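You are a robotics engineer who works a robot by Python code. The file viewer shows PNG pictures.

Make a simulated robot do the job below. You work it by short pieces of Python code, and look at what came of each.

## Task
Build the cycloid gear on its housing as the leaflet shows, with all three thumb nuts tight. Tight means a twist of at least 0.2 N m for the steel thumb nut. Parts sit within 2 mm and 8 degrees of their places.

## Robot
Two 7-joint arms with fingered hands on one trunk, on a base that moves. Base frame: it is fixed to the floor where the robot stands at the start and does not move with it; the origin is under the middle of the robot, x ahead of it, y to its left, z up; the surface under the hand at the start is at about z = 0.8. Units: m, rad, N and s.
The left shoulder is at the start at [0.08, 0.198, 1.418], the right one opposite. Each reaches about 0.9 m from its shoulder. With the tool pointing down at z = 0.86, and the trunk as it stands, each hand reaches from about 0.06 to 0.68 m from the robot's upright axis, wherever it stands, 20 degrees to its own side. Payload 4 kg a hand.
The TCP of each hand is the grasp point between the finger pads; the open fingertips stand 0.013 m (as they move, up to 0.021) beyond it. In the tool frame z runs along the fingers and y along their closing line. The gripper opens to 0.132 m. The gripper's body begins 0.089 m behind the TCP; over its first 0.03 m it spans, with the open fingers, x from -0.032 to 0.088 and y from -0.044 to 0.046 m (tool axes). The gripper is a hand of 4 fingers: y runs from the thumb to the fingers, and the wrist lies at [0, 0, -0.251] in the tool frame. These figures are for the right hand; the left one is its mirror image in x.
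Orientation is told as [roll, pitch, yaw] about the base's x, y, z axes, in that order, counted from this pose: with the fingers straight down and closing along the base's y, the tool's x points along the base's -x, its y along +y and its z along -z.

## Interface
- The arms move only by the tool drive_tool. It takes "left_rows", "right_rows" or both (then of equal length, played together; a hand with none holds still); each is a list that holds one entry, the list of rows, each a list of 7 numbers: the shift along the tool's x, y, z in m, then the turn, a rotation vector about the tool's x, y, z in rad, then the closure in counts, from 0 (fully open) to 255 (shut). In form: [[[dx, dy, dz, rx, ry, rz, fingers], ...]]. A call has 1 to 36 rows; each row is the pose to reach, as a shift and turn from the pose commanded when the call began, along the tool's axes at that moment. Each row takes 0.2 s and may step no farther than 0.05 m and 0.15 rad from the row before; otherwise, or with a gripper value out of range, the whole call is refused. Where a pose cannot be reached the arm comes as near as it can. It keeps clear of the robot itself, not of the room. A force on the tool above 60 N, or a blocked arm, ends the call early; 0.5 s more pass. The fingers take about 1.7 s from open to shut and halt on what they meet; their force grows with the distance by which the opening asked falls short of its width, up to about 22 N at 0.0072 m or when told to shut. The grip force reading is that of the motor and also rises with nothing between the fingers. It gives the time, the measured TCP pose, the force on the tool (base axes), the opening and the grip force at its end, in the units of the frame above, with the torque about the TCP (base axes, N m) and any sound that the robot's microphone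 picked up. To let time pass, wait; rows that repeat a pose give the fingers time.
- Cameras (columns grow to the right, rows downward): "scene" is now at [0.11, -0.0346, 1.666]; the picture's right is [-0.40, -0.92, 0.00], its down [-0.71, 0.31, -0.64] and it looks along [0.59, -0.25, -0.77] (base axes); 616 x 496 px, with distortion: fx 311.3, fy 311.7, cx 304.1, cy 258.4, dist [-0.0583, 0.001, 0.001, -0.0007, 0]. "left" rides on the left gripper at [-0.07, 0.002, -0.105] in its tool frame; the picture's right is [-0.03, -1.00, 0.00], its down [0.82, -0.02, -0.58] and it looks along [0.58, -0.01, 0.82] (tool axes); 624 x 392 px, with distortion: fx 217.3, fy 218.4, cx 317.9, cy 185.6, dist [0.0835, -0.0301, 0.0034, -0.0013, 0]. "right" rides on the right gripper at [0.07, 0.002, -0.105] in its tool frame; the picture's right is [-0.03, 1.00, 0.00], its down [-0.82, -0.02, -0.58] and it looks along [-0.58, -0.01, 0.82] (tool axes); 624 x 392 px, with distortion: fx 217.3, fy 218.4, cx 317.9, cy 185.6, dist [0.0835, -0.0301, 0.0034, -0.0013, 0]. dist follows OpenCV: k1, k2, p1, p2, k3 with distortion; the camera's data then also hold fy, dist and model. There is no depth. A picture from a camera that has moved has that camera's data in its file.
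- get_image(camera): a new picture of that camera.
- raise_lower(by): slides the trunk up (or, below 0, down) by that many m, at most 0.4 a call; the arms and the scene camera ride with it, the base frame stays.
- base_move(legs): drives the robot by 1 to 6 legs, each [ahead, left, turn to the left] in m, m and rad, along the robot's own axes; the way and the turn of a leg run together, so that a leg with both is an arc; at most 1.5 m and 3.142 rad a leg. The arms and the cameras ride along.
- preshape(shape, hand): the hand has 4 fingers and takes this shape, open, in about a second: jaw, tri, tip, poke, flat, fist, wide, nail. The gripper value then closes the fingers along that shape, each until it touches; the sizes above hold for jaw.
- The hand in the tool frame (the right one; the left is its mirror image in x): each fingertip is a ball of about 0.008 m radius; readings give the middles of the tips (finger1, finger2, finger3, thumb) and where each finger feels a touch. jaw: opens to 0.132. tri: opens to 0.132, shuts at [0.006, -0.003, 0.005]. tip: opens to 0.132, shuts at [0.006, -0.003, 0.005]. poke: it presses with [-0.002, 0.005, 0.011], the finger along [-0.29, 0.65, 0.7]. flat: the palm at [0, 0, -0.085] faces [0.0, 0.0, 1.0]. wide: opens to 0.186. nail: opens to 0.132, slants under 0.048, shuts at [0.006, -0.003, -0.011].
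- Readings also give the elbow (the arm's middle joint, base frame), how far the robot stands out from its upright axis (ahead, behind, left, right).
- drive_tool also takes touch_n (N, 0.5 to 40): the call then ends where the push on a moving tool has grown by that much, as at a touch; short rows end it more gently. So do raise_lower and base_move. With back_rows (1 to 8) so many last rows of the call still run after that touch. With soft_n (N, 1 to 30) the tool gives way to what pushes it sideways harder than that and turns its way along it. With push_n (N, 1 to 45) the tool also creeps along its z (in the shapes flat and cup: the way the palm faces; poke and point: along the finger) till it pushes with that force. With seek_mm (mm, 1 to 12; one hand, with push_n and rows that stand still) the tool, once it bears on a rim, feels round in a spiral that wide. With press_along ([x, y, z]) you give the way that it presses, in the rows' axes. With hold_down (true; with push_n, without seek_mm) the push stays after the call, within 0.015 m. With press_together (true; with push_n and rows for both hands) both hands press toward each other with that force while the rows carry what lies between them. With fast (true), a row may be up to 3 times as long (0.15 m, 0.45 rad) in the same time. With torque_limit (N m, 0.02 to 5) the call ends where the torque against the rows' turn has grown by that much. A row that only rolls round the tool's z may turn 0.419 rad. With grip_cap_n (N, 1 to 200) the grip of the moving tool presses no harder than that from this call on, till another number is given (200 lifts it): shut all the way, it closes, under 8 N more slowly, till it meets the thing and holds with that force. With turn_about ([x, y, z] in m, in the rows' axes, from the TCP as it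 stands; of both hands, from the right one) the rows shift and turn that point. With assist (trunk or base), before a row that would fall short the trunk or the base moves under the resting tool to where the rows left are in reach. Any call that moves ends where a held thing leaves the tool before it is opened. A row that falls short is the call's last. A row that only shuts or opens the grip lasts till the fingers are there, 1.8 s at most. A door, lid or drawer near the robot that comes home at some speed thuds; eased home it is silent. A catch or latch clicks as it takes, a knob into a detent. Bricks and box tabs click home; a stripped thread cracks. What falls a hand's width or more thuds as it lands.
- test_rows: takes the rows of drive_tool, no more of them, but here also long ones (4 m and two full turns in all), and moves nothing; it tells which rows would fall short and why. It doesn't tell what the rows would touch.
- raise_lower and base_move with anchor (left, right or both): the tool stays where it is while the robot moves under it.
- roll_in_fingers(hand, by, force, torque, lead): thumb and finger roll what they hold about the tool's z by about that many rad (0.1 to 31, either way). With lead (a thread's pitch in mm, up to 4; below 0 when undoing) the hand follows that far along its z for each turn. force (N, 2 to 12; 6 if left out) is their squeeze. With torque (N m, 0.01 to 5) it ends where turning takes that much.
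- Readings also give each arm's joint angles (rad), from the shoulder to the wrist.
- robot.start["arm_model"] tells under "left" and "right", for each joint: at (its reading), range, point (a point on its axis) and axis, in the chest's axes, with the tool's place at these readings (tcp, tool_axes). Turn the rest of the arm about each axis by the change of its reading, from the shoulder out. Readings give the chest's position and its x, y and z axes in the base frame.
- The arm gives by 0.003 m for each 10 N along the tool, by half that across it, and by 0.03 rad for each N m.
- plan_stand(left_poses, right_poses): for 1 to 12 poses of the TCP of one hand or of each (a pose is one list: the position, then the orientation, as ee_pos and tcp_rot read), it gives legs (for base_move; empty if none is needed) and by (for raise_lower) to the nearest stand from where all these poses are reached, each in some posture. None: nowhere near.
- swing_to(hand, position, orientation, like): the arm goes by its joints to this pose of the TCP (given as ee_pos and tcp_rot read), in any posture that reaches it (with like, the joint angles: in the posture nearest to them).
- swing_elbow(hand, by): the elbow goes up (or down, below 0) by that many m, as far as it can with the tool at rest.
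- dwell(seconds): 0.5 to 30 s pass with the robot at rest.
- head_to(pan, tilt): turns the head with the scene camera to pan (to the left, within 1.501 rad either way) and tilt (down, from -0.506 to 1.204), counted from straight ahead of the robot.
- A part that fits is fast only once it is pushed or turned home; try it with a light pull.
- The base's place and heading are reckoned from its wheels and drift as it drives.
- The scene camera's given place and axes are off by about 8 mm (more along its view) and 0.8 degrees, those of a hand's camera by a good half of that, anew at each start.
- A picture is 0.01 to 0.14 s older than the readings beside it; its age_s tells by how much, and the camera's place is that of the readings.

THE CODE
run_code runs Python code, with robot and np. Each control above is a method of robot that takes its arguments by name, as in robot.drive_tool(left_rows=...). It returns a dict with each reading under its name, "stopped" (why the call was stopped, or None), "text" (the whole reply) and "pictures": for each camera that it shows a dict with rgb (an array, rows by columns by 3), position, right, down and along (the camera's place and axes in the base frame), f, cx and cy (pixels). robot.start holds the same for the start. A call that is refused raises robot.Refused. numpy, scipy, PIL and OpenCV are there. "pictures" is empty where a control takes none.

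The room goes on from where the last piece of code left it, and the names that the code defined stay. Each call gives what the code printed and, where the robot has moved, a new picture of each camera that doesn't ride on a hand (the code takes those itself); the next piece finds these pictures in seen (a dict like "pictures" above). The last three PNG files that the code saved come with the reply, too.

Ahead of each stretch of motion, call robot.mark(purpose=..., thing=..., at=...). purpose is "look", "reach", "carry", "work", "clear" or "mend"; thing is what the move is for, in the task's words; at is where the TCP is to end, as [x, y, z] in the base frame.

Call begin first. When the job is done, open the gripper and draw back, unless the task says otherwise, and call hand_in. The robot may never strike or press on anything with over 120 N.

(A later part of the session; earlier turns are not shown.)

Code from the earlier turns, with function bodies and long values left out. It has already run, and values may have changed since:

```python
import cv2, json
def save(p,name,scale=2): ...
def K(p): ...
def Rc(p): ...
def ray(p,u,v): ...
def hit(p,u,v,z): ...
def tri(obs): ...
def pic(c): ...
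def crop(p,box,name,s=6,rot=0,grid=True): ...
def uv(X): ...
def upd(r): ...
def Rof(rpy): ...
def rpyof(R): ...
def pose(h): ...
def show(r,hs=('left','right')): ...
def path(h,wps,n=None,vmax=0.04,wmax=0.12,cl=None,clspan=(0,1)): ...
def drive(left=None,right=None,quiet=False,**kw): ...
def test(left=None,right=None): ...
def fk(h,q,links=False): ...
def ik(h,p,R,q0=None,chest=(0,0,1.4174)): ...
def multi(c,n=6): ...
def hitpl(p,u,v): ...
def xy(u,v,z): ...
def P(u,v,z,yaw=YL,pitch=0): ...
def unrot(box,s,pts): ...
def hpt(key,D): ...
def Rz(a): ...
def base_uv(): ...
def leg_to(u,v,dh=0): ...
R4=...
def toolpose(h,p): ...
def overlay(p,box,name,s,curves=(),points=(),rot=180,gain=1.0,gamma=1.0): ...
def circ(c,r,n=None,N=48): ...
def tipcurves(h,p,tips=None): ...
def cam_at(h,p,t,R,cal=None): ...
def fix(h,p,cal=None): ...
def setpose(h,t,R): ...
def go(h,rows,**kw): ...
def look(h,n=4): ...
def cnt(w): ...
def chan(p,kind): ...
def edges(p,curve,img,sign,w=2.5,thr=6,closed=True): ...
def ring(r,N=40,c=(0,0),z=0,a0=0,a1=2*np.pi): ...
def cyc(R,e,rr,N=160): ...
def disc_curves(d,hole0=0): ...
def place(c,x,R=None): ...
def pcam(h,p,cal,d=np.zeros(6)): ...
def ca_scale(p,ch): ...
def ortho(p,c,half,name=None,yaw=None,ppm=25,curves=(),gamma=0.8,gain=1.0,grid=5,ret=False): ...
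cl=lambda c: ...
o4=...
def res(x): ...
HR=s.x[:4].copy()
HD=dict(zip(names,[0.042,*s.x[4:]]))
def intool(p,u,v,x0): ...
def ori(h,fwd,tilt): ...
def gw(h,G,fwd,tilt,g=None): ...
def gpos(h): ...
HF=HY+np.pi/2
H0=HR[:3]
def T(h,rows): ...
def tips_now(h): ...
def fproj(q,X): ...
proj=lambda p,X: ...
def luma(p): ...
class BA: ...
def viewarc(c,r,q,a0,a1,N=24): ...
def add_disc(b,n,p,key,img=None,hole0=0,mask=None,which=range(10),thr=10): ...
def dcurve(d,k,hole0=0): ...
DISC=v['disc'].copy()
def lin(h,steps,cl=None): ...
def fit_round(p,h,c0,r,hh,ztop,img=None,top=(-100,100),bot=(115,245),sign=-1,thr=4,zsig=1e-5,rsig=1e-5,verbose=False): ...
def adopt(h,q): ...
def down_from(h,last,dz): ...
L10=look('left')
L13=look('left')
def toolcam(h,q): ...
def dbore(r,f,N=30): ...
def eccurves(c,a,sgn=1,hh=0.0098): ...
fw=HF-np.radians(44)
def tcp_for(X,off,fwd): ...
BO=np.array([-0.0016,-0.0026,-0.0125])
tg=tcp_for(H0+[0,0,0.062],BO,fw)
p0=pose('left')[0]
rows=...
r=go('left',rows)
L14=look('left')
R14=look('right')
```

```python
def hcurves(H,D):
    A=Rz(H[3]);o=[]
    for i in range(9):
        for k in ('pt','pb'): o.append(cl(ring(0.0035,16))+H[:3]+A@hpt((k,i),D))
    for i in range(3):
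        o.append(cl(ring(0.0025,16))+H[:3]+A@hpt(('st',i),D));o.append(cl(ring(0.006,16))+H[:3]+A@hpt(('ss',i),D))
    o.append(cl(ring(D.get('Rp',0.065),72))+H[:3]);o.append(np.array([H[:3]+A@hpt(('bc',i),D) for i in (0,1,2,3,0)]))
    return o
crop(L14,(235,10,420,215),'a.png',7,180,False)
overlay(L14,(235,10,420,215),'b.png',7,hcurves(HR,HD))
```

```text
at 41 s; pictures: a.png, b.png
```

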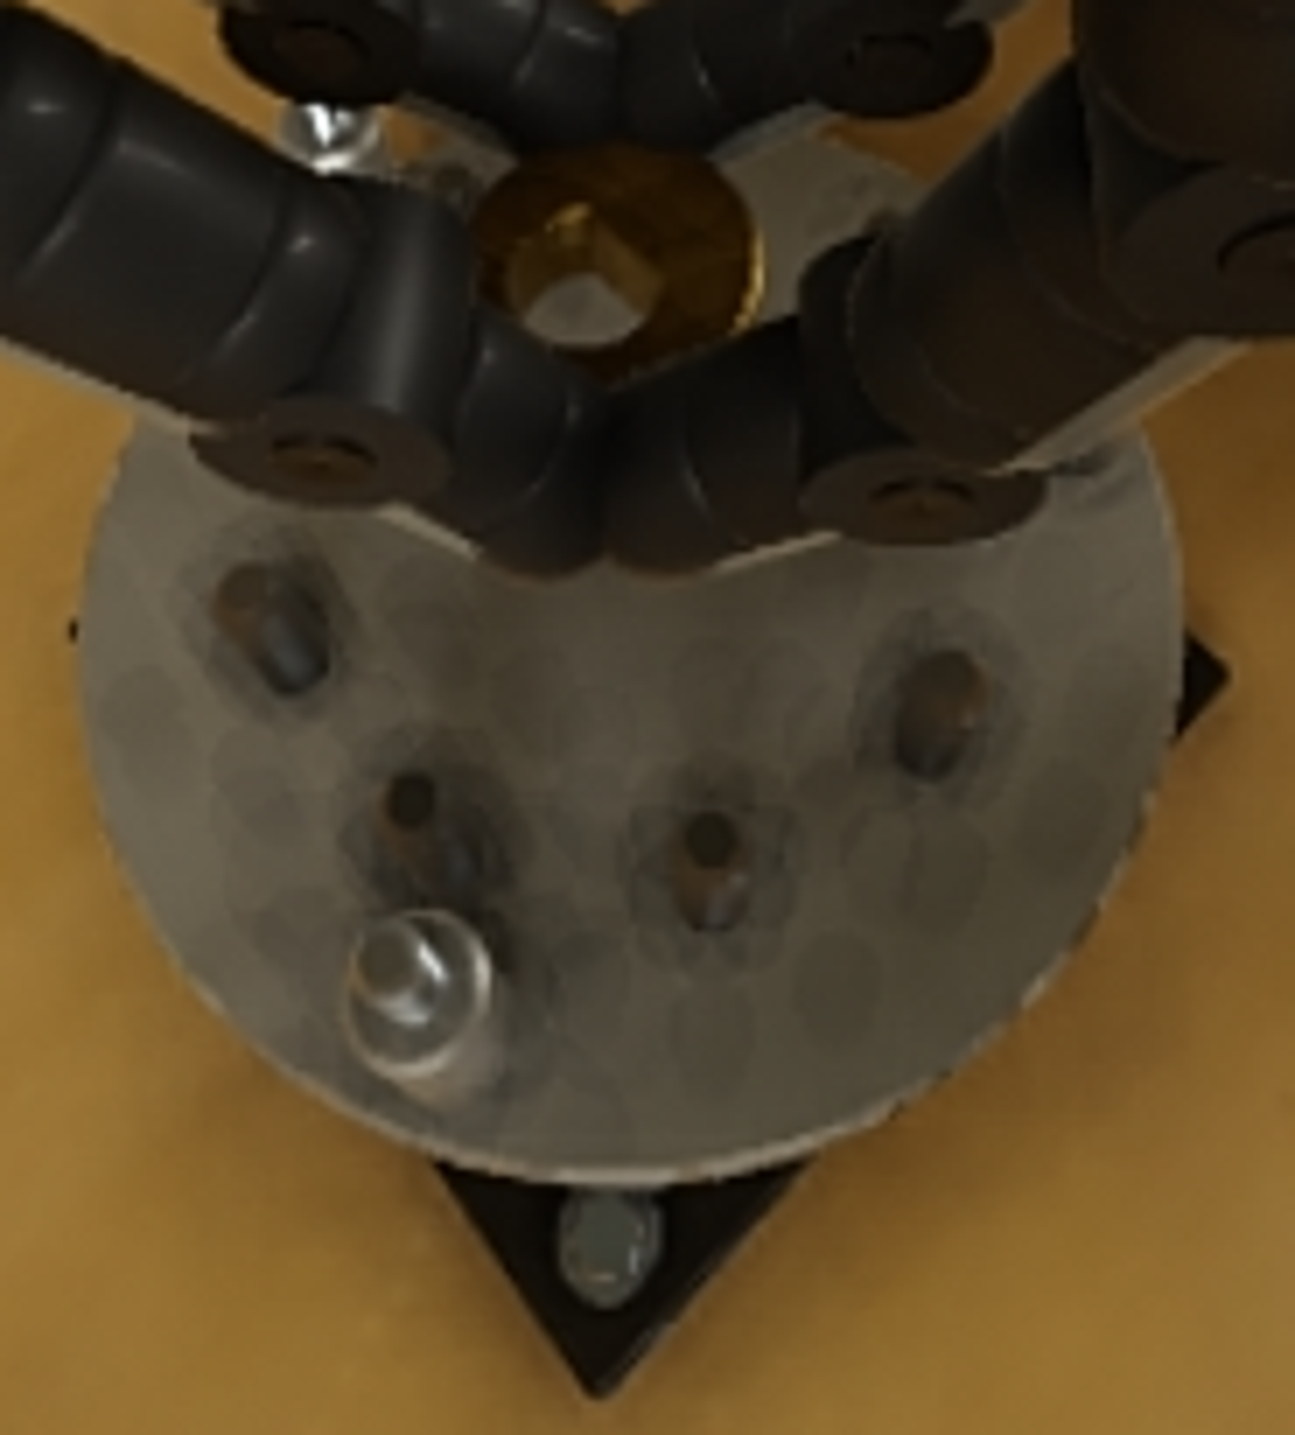

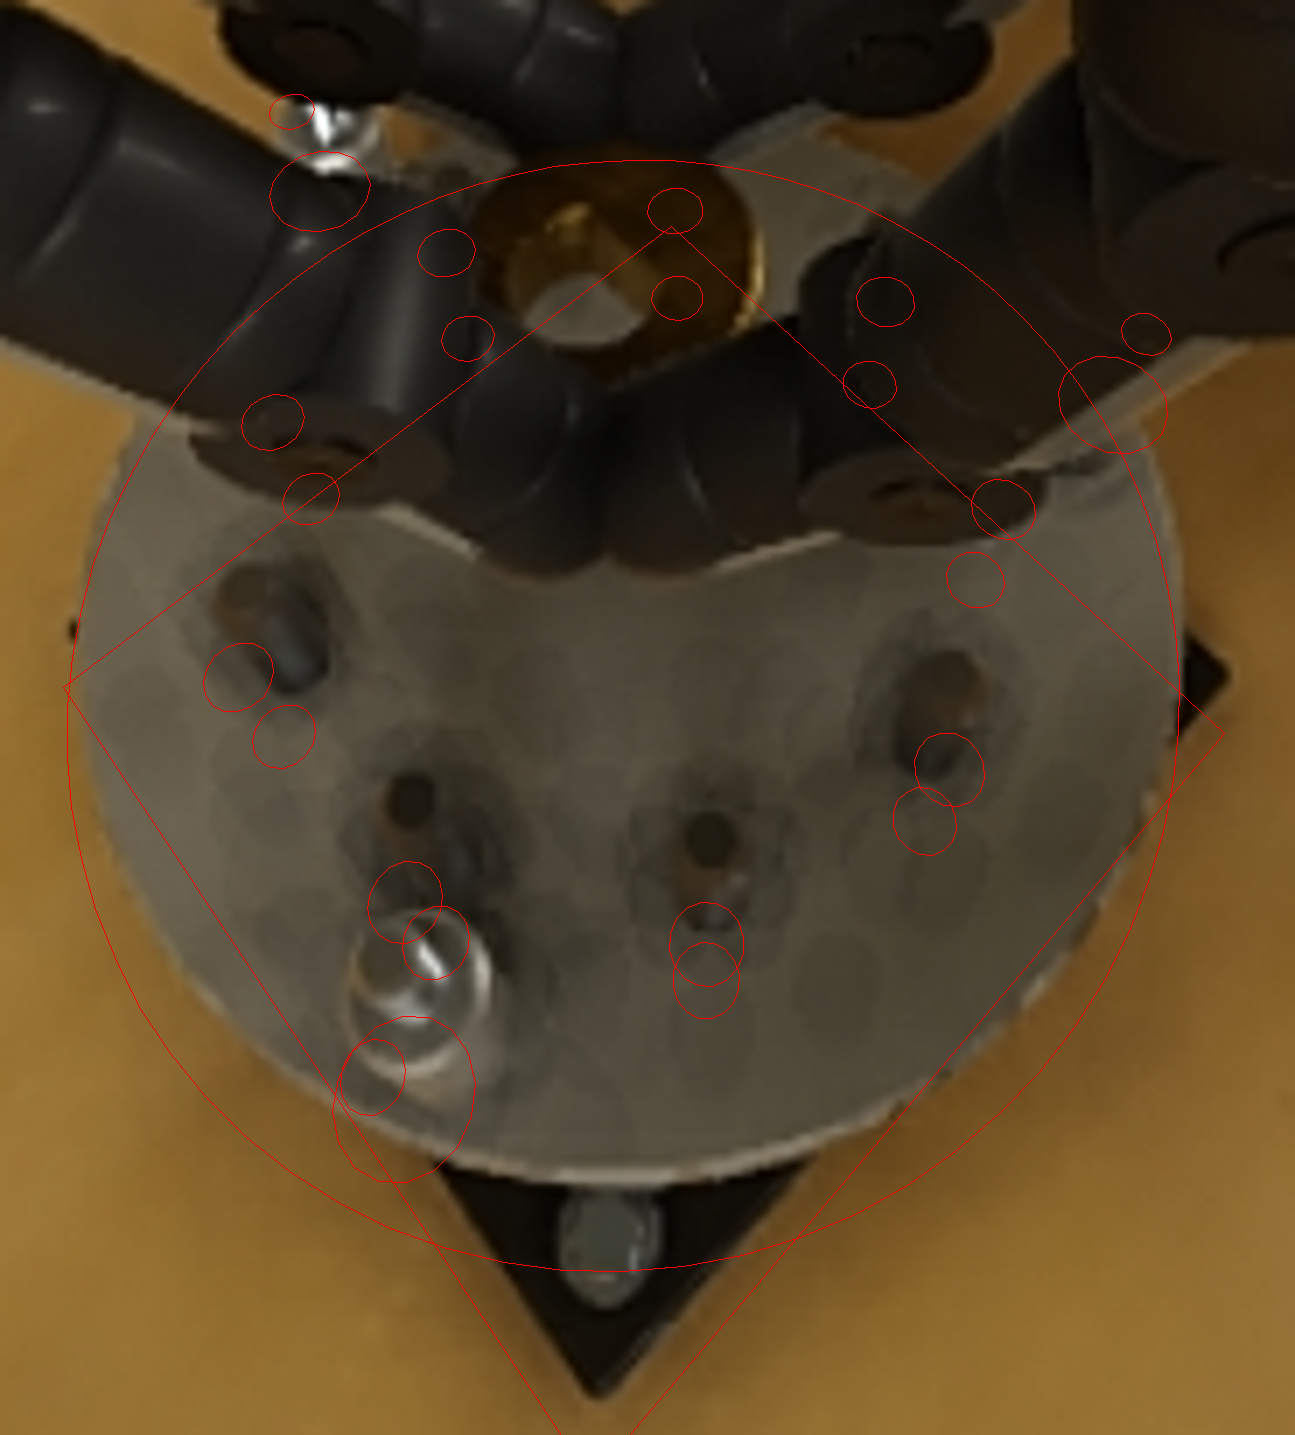

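```python
HN=['R','hp','hc','Rs','hs','hsh','b','hb','Rp','hpa']
def hD(v): return dict(zip(HN,v['hd'])) if 'hd' in v else HD
def hp3(v,key):
    D=hD(v);H=v['H']
    X=hpt(('pb',key[1]),D)+[0,0,D['hpa']] if key[0]=='pa' else hpt(key,D)
    return H[:3]+Rz(H[3])@X
def add_plate(b,n,p,a0,a1,N=30,img=None,sign=-1,thr=10,dz=0):
    b.edge(n,lambda v,q:viewarc(v['H'][:3]+[0,0,dz],hD(v)['Rp'],q,a0,a1,N),chan(p,'RB') if img is None else img,sign,thr=thr,closed=False)
oL=unrot((235,10,420,215),7,{('pa',5):(411,799),('pa',6):(711,838),('pb',4):(295,665),('pb',6):(711,897),('pb',7):(928,748),('ss',1):(418,993),('st',1):(385,965),('ss',0):(331,128),('bc',2):(597,1402),('bc',3):(1232,677),('bc',1):(68,630)})
b=BA();b.var('H',HR+[0.001,-0.007,0,0],[.02,.02,.02,.1]);b.var('hd',[0.042,0.021,0.024,0.0558,0.0416,0.0261,0.0586,0.0437,0.064,0.024],[1e-5]+[.003]*9)
b.pic('L','left',L14,(1e-6,0.0015));b.pic('R','right',R14,(0.02,0.01))
for k,u in oL.items(): b.point('L',lambda v,q,k=k:hp3(v,k),u,0.4 if k[0] in('pa','ss') else 0.8)
for k,u in o4.items(): b.point('R',lambda v,q,k=k:hp3(v,k),u,0.5)
b.solve(verbose=False)
add_plate(b,'L',L14,80,165);add_plate(b,'L',L14,-160,-80);add_plate(b,'L',L14,-28,-15,6)
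b.edge('L',lambda v,q:viewarc(v['H'][:3],hD(v)['Rp'],q,160,200,14),luma(L14),1,closed=False)
add_plate(b,'R',R14,-70,70,50)
v=b.solve()
H=v['H'].copy();HD=hD(v);qL,qR=b.cam('L'),b.cam('R')
overlay(qL,(235,10,420,215),'a.png',7,hcurves(H,HD))
def inhand(q,fwd_off,c): pass
def handframe(h,q):
    """rotation from the hand frame (X right, Y forward, Z up) to base"""
    return q['R']@Rof(ori(h,np.pi/2,0)).T
A=handframe('left',qL);ec=np.array([0.00056,-0.0005,-0.0027])
cur=[c if not isinstance(c,tuple) else c[0] for c in eccurves(ec,np.radians(44))]+[cl(ring(0.0122))+ec-[0,0,0.0098]]
cur=[c@A.T+qL['t'] for c in cur]
overlay(qR,(300,265,385,380),'b.png',11,hcurves(H,HD)+[(c,(0,255,0)) for c in cur])
print('bore - shaft (hand frame)',A.T@(qL['t']+A@BO-H[:3]))
```

```text
H [ 0.4875 -0.3051  0.8519 -2.1579] +- [0.17 0.27 0.74 2.81]
hd [0.042  0.0212 0.0242 0.0559 0.0418 0.0263 0.059  0.0435 0.0656 0.0261] +- [0.01 0.28 0.56 0.24 0.38 0.33 0.28 0.5  0.25 0.81]
dL [-0.      0.     -0.     -0.0002 -0.      0.0001] +- [0.   0.   0.   1.44 1.38 1.49]
dR [ 0.0001 -0.0057  0.0021 -0.0057 -0.0014 -0.0043] +- [0.97 0.83 1.03 2.43 2.95 3.94]
edge med 0.28 100
pt rms 0.61 1.6
bore - shaft (hand frame) [-0.0013 -0.0075  0.0605]
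at 41 s; pictures: a.png, b.png
```

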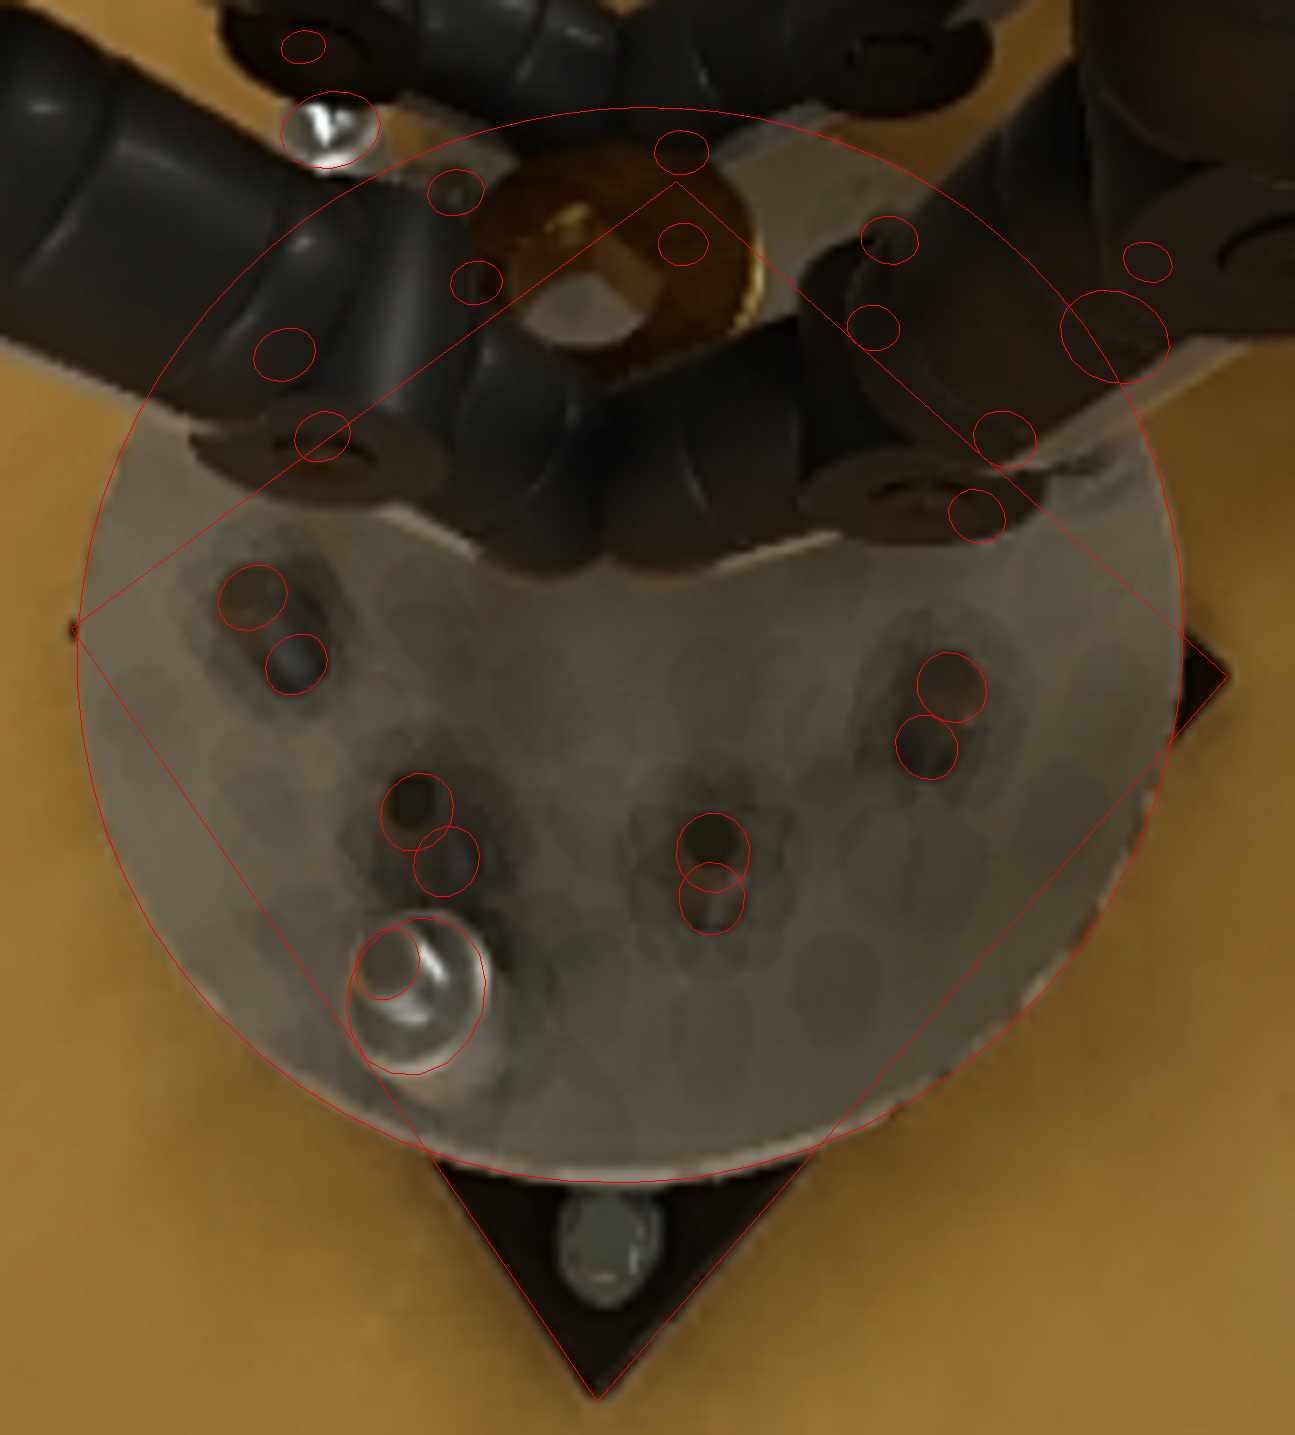

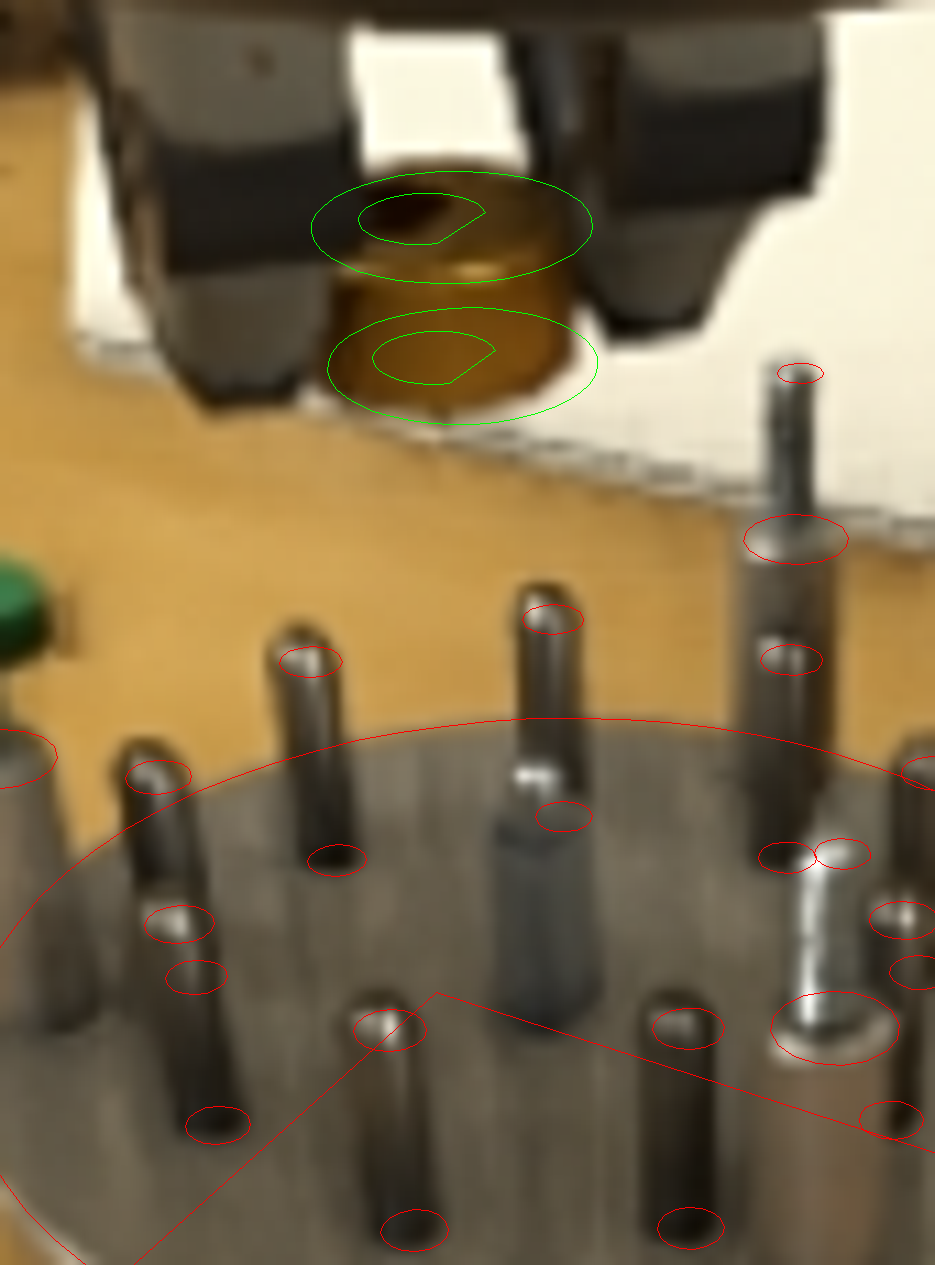

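```python
adopt('left',qL)
d=A@np.array([0.0013,0.0085,-0.0305])
r=go('left',lin('left',[d*[.3,.3,.15],d*[.7,.7,.45],d*[1,1,.8],d]))
L15=look('left');R15=look('right')
def shift_between(p0,p1,box):
    a=luma(p0)[box[1]:box[3],box[0]:box[2]].astype(np.float32);b_=luma(p1)[box[1]:box[3],box[0]:box[2]].astype(np.float32)
    M=np.eye(2,3,dtype=np.float32);cc,M=cv2.findTransformECC(a,b_,M,cv2.MOTION_TRANSLATION,(3,100,1e-6),None,1);return M[:,2],cc
def reg(qref,pref,pnew,box):
    s,cc=shift_between(pref,pnew,box);q=dict(qref);q['rgb']=pnew['rgb'];q['cx']=qref['cx']+s[0];q['cy']=qref['cy']+s[1];print('  shift',s,round(cc,3));return q
RBOX=(275,210,400,275)
# refit the right camera on the picture that the points were picked from
b=BA();b.var('H',H,1e-6);b.pic('R','right',R4,(0.02,0.01))
for k,u in o4.items(): b.point('R',lambda v,q,k=k:hp3(v,k),u,0.5)
b.solve(verbose=False);add_plate(b,'R',R4,-70,70,50);b.solve();qR4=b.cam('R')
qR=reg(qR4,R4,R15,RBOX)
A=handframe('left',L15);cur=[c if not isinstance(c,tuple) else c[0] for c in eccurves(np.array([0.003,0,0.0398]),0)]+[cl(ring(0.0122))+[0.003,0,0.030]]
cur=[c@Rz(H[3]).T+H[:3] for c in cur]+[np.array([H[:3],H[:3]+[0,0,0.06]])]
overlay(qR,(300,265,370,350),'b.png',15,hcurves(H,HD)+[(c,(0,255,0)) for c in cur])
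overlay(L15,(215,10,440,235),'a.png',6,hcurves(H,HD)+[(c,(0,255,0)) for c in cur])
```

```text
t 41.6 stopped: None base [0.1258, 0.0396, -0.57]
  left [0.4856, -0.3074, 0.8937] [0.001, -0.002, 1.787] F [0.5, -0.2, -0.5] T [-0.01, -0.02, 0.01] w 0.0 g 22.0 q [-0.628, 0.377, 0.319, 0.983, 2.44, 2.072, 0.71]
  | left joints allow a turn about the tool's z of: [3.84, -2.269]
  cmd [ 0.4867 -0.3089  0.8944] [0.     0.     1.7886] reading-cmd mm [-1.1  1.5 -0.7]
  cam-tool [ 0.4858 -0.3072  0.8949] [0.0013 0.     1.7866] minus cmd mm [-0.8  1.7  0.5]
  cam-tool [ 0.2944 -0.3051  0.8986] [ 0.0023  0.0012 -0.0583] minus cmd mm [-0.  -0.  -1.3]
H [ 0.4875 -0.3051  0.8519 -2.1579] +- [0. 0. 0. 0.]
dR [ 0.0003 -0.0065  0.0015 -0.0035 -0.0067 -0.0034] +- [0.64 0.62 0.65 2.36 2.23 2.99]
edge med 0.29 31
pt rms 0.68 1.6
  shift [0.7006 0.4481] 0.922
at 42 s; pictures: scene, b.png, a.png
```

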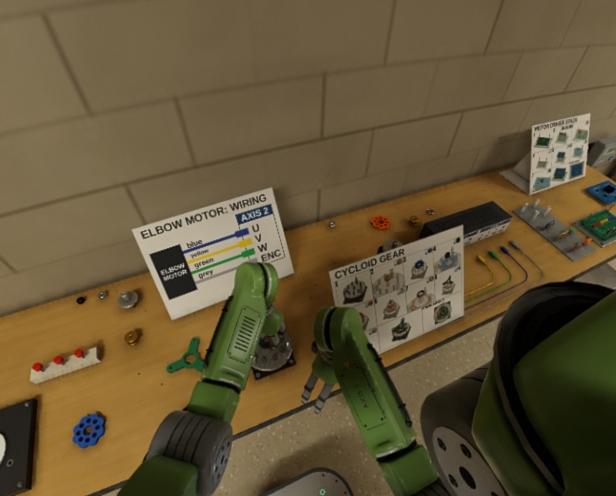

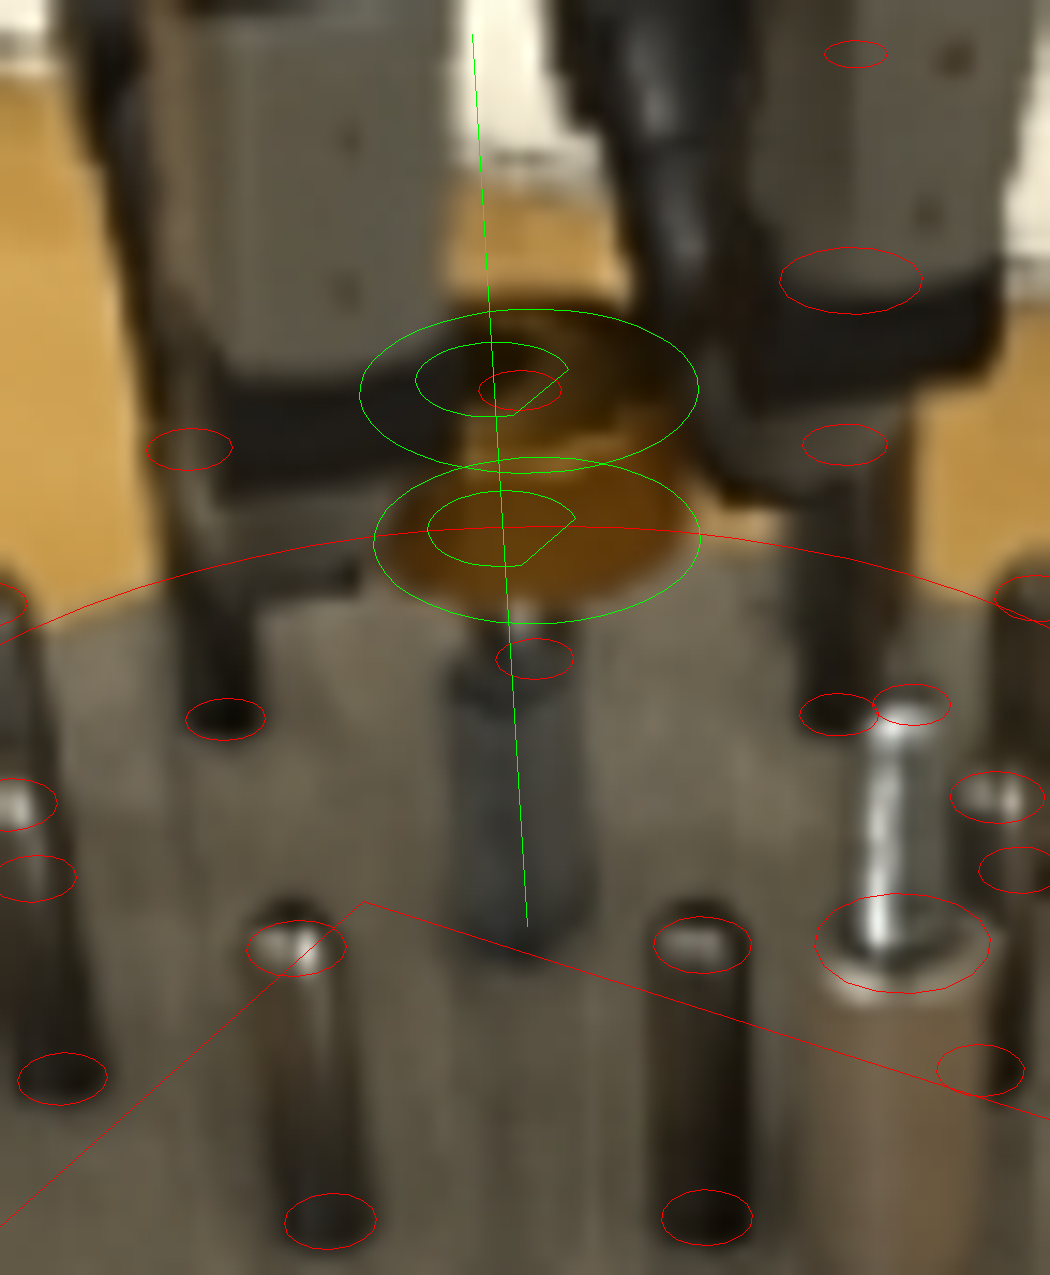

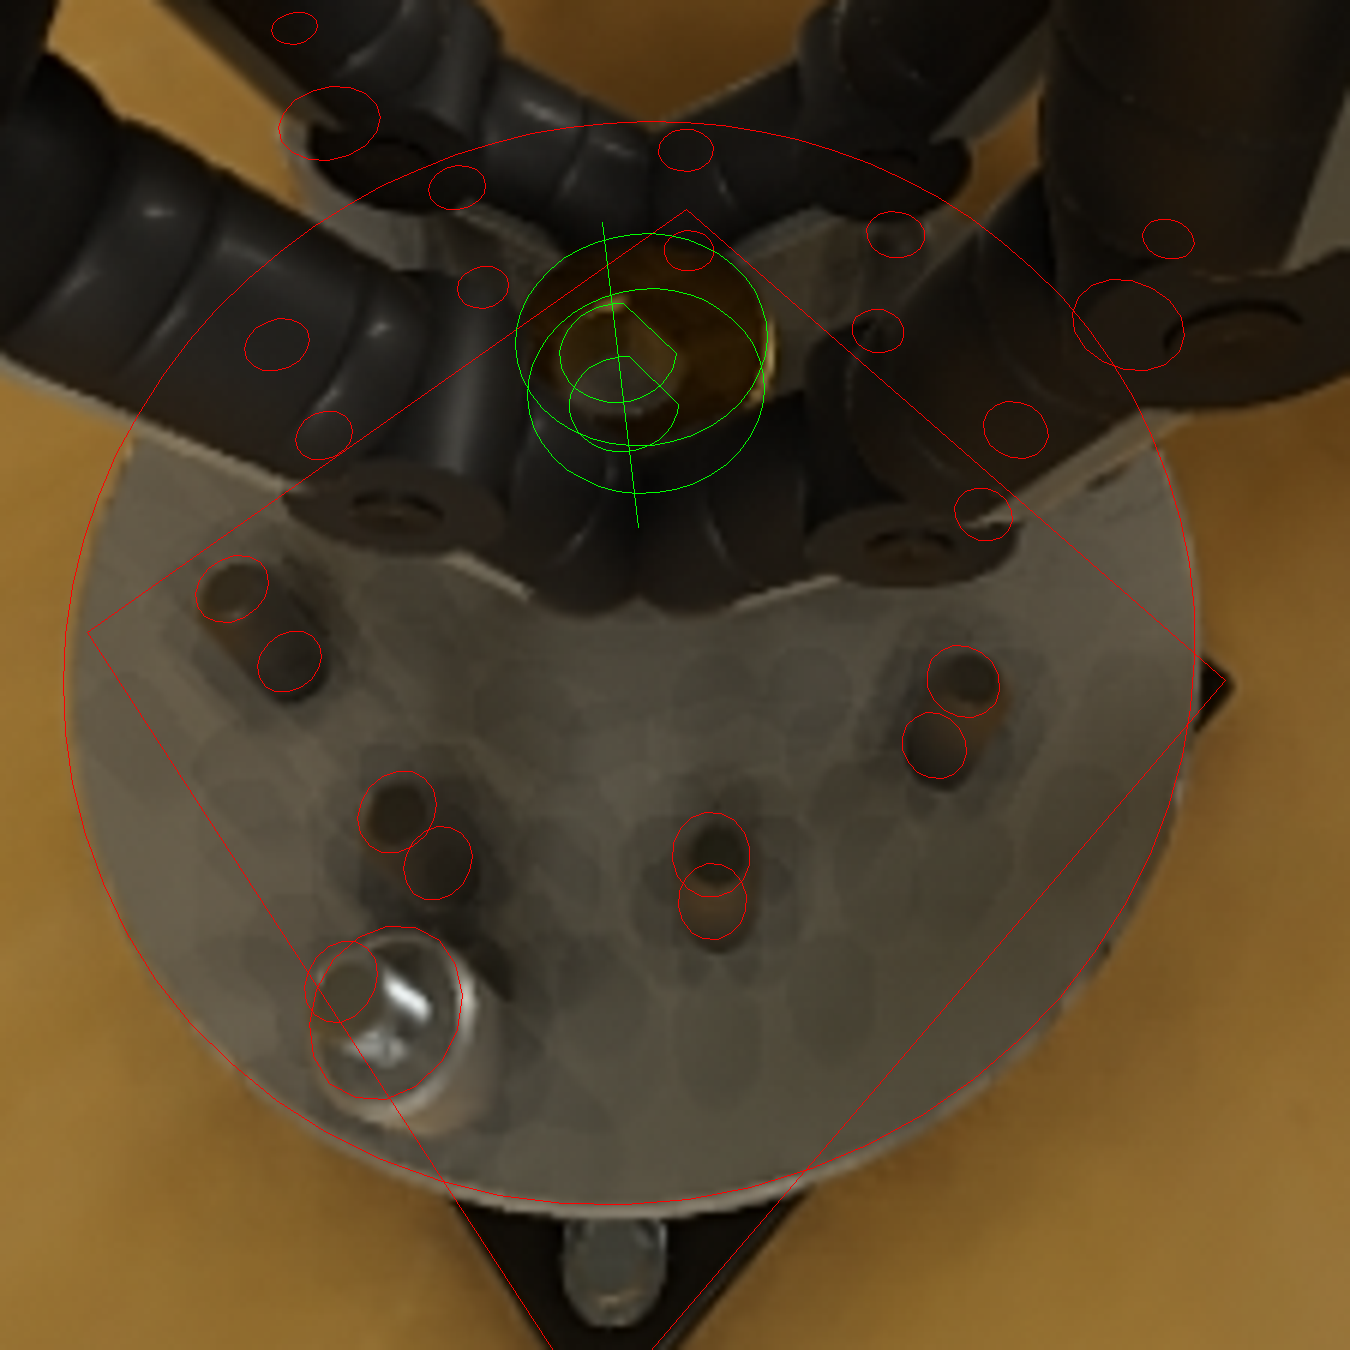

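```python
d0=A@np.array([0.0003,0,0])
zs=[0.002,0.005,0.008,0.010,0.0115,0.0125,0.0135,0.0145,0.0155,0.017,0.019,0.021,0.023,0.025]
r=go('left',lin('left',[d0+[0,0,-z] for z in zs]),touch_n=2.5)
L16=look('left');R16=look('right');qR=reg(qR4,R4,R16,(275,210,400,255))
overlay(qR,(290,255,380,350),'b.png',12,[(cl(ring(0.0122,c=(0,0)))+H[:3]+Rz(H[3])@[0.003,0,0.006],(0,255,0))],gamma=0.8)
overlay(L16,(260,110,420,250),'a.png',8,gamma=0.7)
```

```text
t 45.1 stopped: None base [0.1258, 0.0396, -0.571]
  left [0.4842, -0.3076, 0.8698] [0.001, 0.001, 1.787] F [0.1, -1.6, -0.5] T [0.01, 0.02, 0.0] w 0.0 g 15.4 q [-0.628, 0.407, 0.255, 0.944, 2.501, 1.96, 0.77]
  | left joints allow a turn about the tool's z of: [3.84, -2.269]
  cmd [ 0.4864 -0.309   0.8694] [0.     0.     1.7886] reading-cmd mm [-2.2  1.4  0.4]
  cam-tool [ 0.4855 -0.3089  0.8693] [0.0006 0.0005 1.7849] minus cmd mm [-0.9  0.  -0. ]
  cam-tool [ 0.2942 -0.3053  0.8985] [ 0.0026  0.0013 -0.0584] minus cmd mm [-0.2 -0.2 -1.4]
  shift [0.6223 0.5386] 0.956
at 45 s; pictures: scene, b.png, a.png
```

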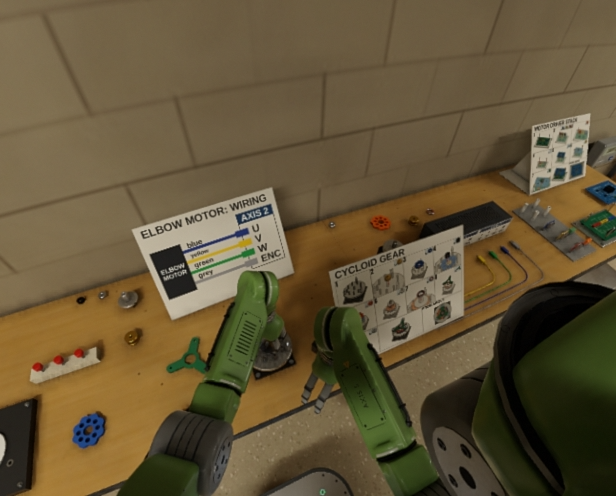

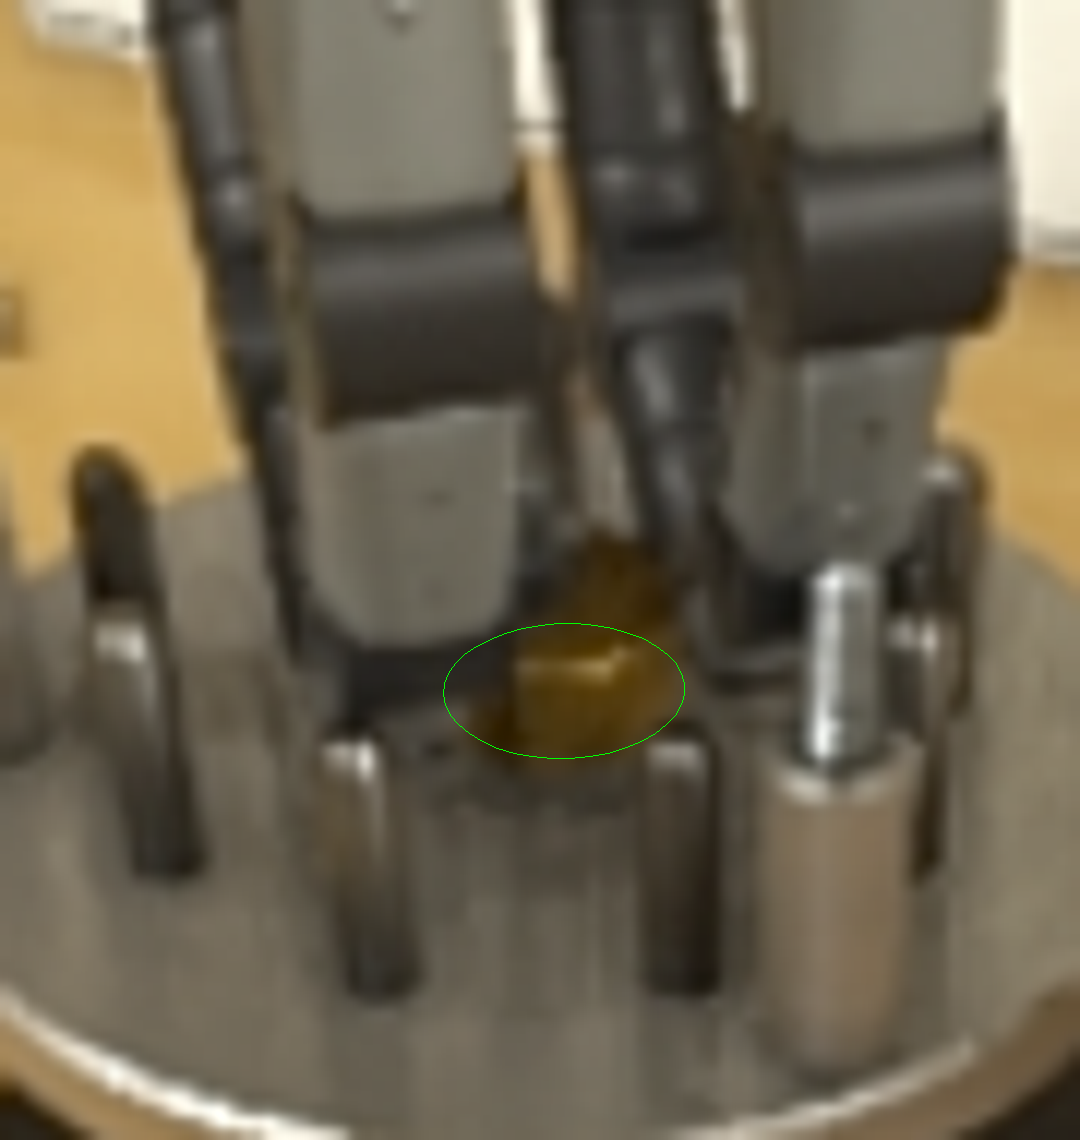

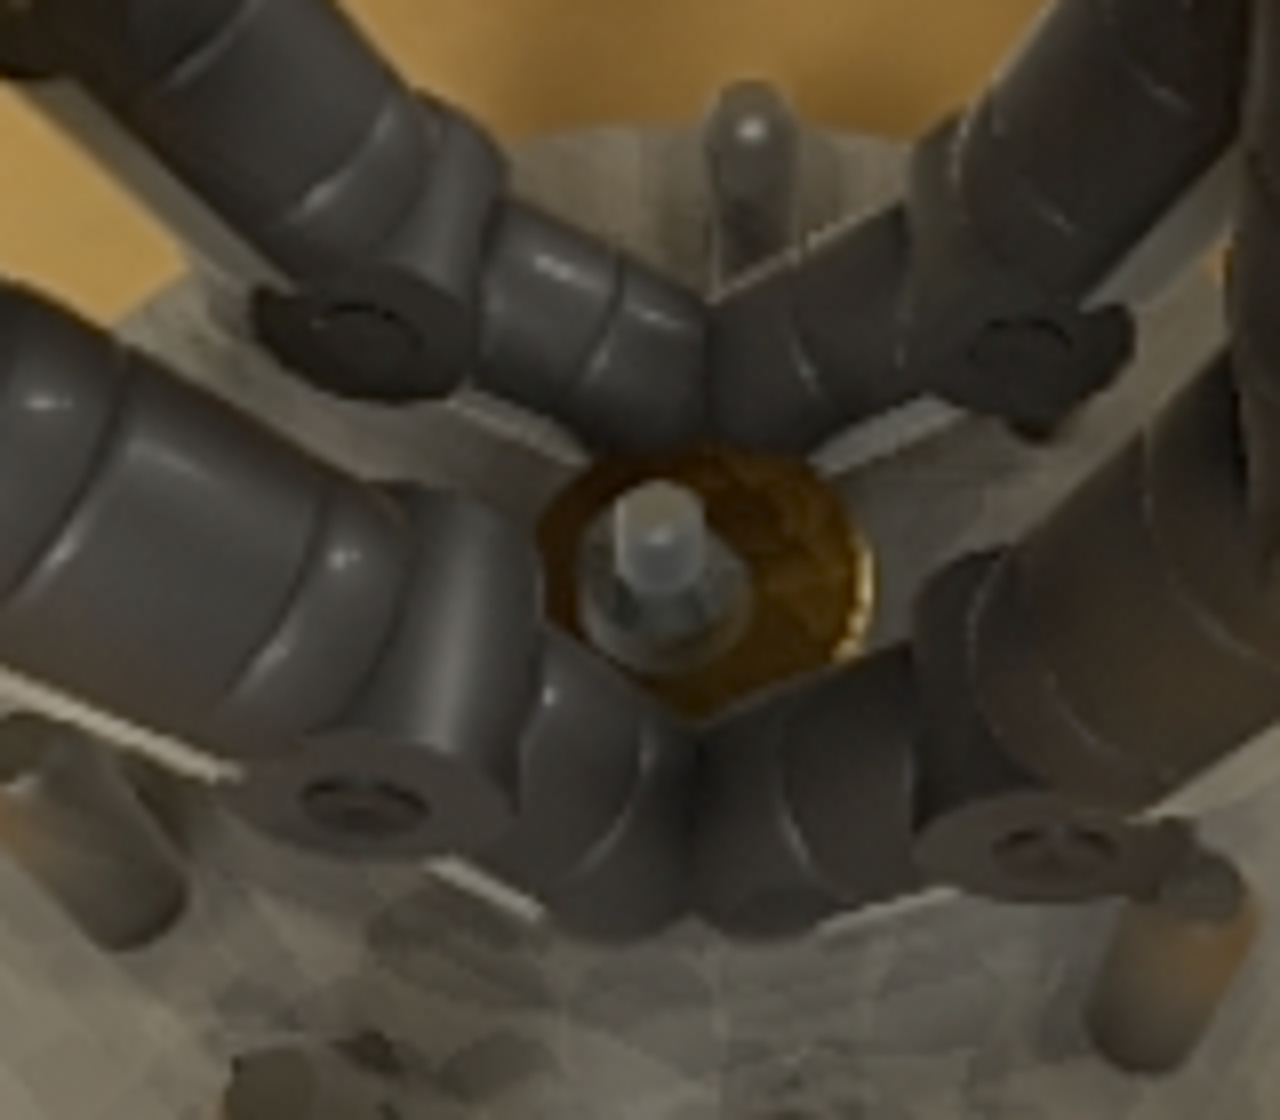

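```python
robot.mark(purpose='clear',thing='brass eccentric',at=list(pose('left')[0]+[0,0,0.06]))
rows=lin('left',[[0,0,0]],cnt(0.005))+[lin('left',[[0,0,z]],cnt(w))[0] for z,w in [(0.004,0.005),(0.012,0.008),(0.025,0.02),(0.042,0.04),(0.055,0.06),(0.06,0.07)]]
r=go('left',rows)
L17=look('left');R17=look('right');qR=reg(qR4,R4,R17,(275,210,400,255))
cur=[c if not isinstance(c,tuple) else c[0] for c in eccurves(np.array([0.003,0,0.0098]),0)][:2]+[cl(ring(0.0122))+[0.003,0,0]]
cur=[(c@Rz(H[3]).T+H[:3],(0,255,0)) for c in cur]
overlay(qR,(290,255,380,350),'b.png',12,cur,gamma=0.8)
overlay(L17,(235,10,420,215),'a.png',7,cur,gamma=0.8)
PINS=np.array([hpt(('pb',i),HD)[:2] for i in range(9)]);POSTS=np.array([hpt(('sb',i),HD)[:2] for i in range(3)])
def grip_search(cx,a0,rb=0.0075):
    O=(cyc(*DISC[:3],720)@Rz(a0).T)[:,:2];out=[]
    for ph in np.arange(0,180,1.5):
        A2=Rz(np.radians(ph-90))[:2,:2];Oh=O@A2
        for dx in np.arange(-0.008,0.0081,0.001):
            tips=[];nr=[]
            for sx in(-1,1):
                for sy in(-1,1):
                    x=dx+sx*0.018;m=np.abs(Oh[:,0]-x)<rb;yy=sy*Oh[m,1]+np.sqrt(rb*rb-(Oh[m,0]-x)**2);k=yy.argmax()
                    tips.append([x,sy*yy[k]]);nr.append(np.degrees(np.arcsin((x-Oh[m][k,0])/rb)))
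            tips=np.array(tips);c=1
            for op in(0,0.0025):
                W=(tips+np.c_[0*tips[:,0],op*np.sign(tips[:,1])])@A2.T+[cx,0]
                c=min(c,(np.linalg.norm(W[:,None]-PINS,axis=2)-rb-0.0035).min(),(np.linalg.norm(W[:,None]-POSTS,axis=2)-rb-0.007).min())
            out.append((c,ph,dx,np.round(tips[:,1],4),np.round(nr)))
    return sorted(out,key=lambda o:-o[0])
for o in grip_search(0.003,0)[:14]: print(round(o[0],4),o[1],round(o[2],3),o[3],o[4])
```

```text
t 47.6 stopped: None base [0.1258, 0.0396, -0.57]
  left [0.4869, -0.3091, 0.93] [0.001, 0.001, 1.787] F [-0.8, 0.9, -0.7] T [0.01, 0.0, -0.02] w 0.0611 g 0.1 q [-0.628, 0.349, 0.407, 1.018, 2.356, 2.213, 0.627]
  | left joints allow a turn about the tool's z of: [3.665, -2.443]
  cmd [ 0.4864 -0.309   0.9294] [0.     0.     1.7886] reading-cmd mm [ 0.5 -0.1  0.6]
  cam-tool [ 0.4861 -0.3072  0.9297] [ 0.0003 -0.0001  1.788 ] minus cmd mm [-0.3  1.7  0.3]
  cam-tool [ 0.2943 -0.3052  0.8986] [ 0.0025  0.0013 -0.0583] minus cmd mm [-0.1 -0.1 -1.3]
  shift [0.5587 0.5015] 0.961
0.0006 90.0 0.002 [-0.0448  0.0448 -0.0432  0.0432] [-14. -14.  28.  28.]
0.0006 93.0 0.005 [-0.0449  0.0457 -0.0405  0.0416] [-4. -9. 43. 34.]
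0.0005 91.5 0.003 [-0.0449  0.0452 -0.0425  0.0427] [-11. -14.  35.  28.]
0.0003 91.5 0.004 [-0.0451  0.0454 -0.0418  0.0421] [ -7. -13.  38.  34.]
0.0003 93.0 0.004 [-0.0448  0.0455 -0.0414  0.0422] [ -5. -14.  41.  32.]
0.0001 94.5 0.005 [-0.0446  0.0458 -0.0401  0.0417] [  1. -14.  47.  32.]
0.0001 90.0 0.003 [-0.0451  0.0451 -0.0426  0.0426] [-13. -13.  30.  30.]
-0.0003 90.0 0.001 [-0.0445  0.0445 -0.0437  0.0437] [-19. -19.  26.  26.]
-0.0004 93.0 0.006 [-0.0449  0.0459 -0.0395  0.0409] [ 1. -8. 48. 37.]
-0.0004 88.5 0.002 [-0.0449  0.0447 -0.0433  0.0431] [-19. -13.  26.  29.]
-0.0004 91.5 0.002 [-0.0447  0.0449 -0.0431  0.0433] [-13. -19.  29.  26.]
-0.0006 93.0 0.003 [-0.0447  0.0452 -0.0422  0.0428] [-10. -15.  38.  26.]
-0.0006 91.5 0.005 [-0.0452  0.0456 -0.0409  0.0415] [-5. -8. 42. 36.]
-0.0008 94.5 0.004 [-0.0446  0.0456 -0.0411  0.0423] [ -4. -15.  42.  27.]
at 48 s; pictures: scene, b.png, a.png
```

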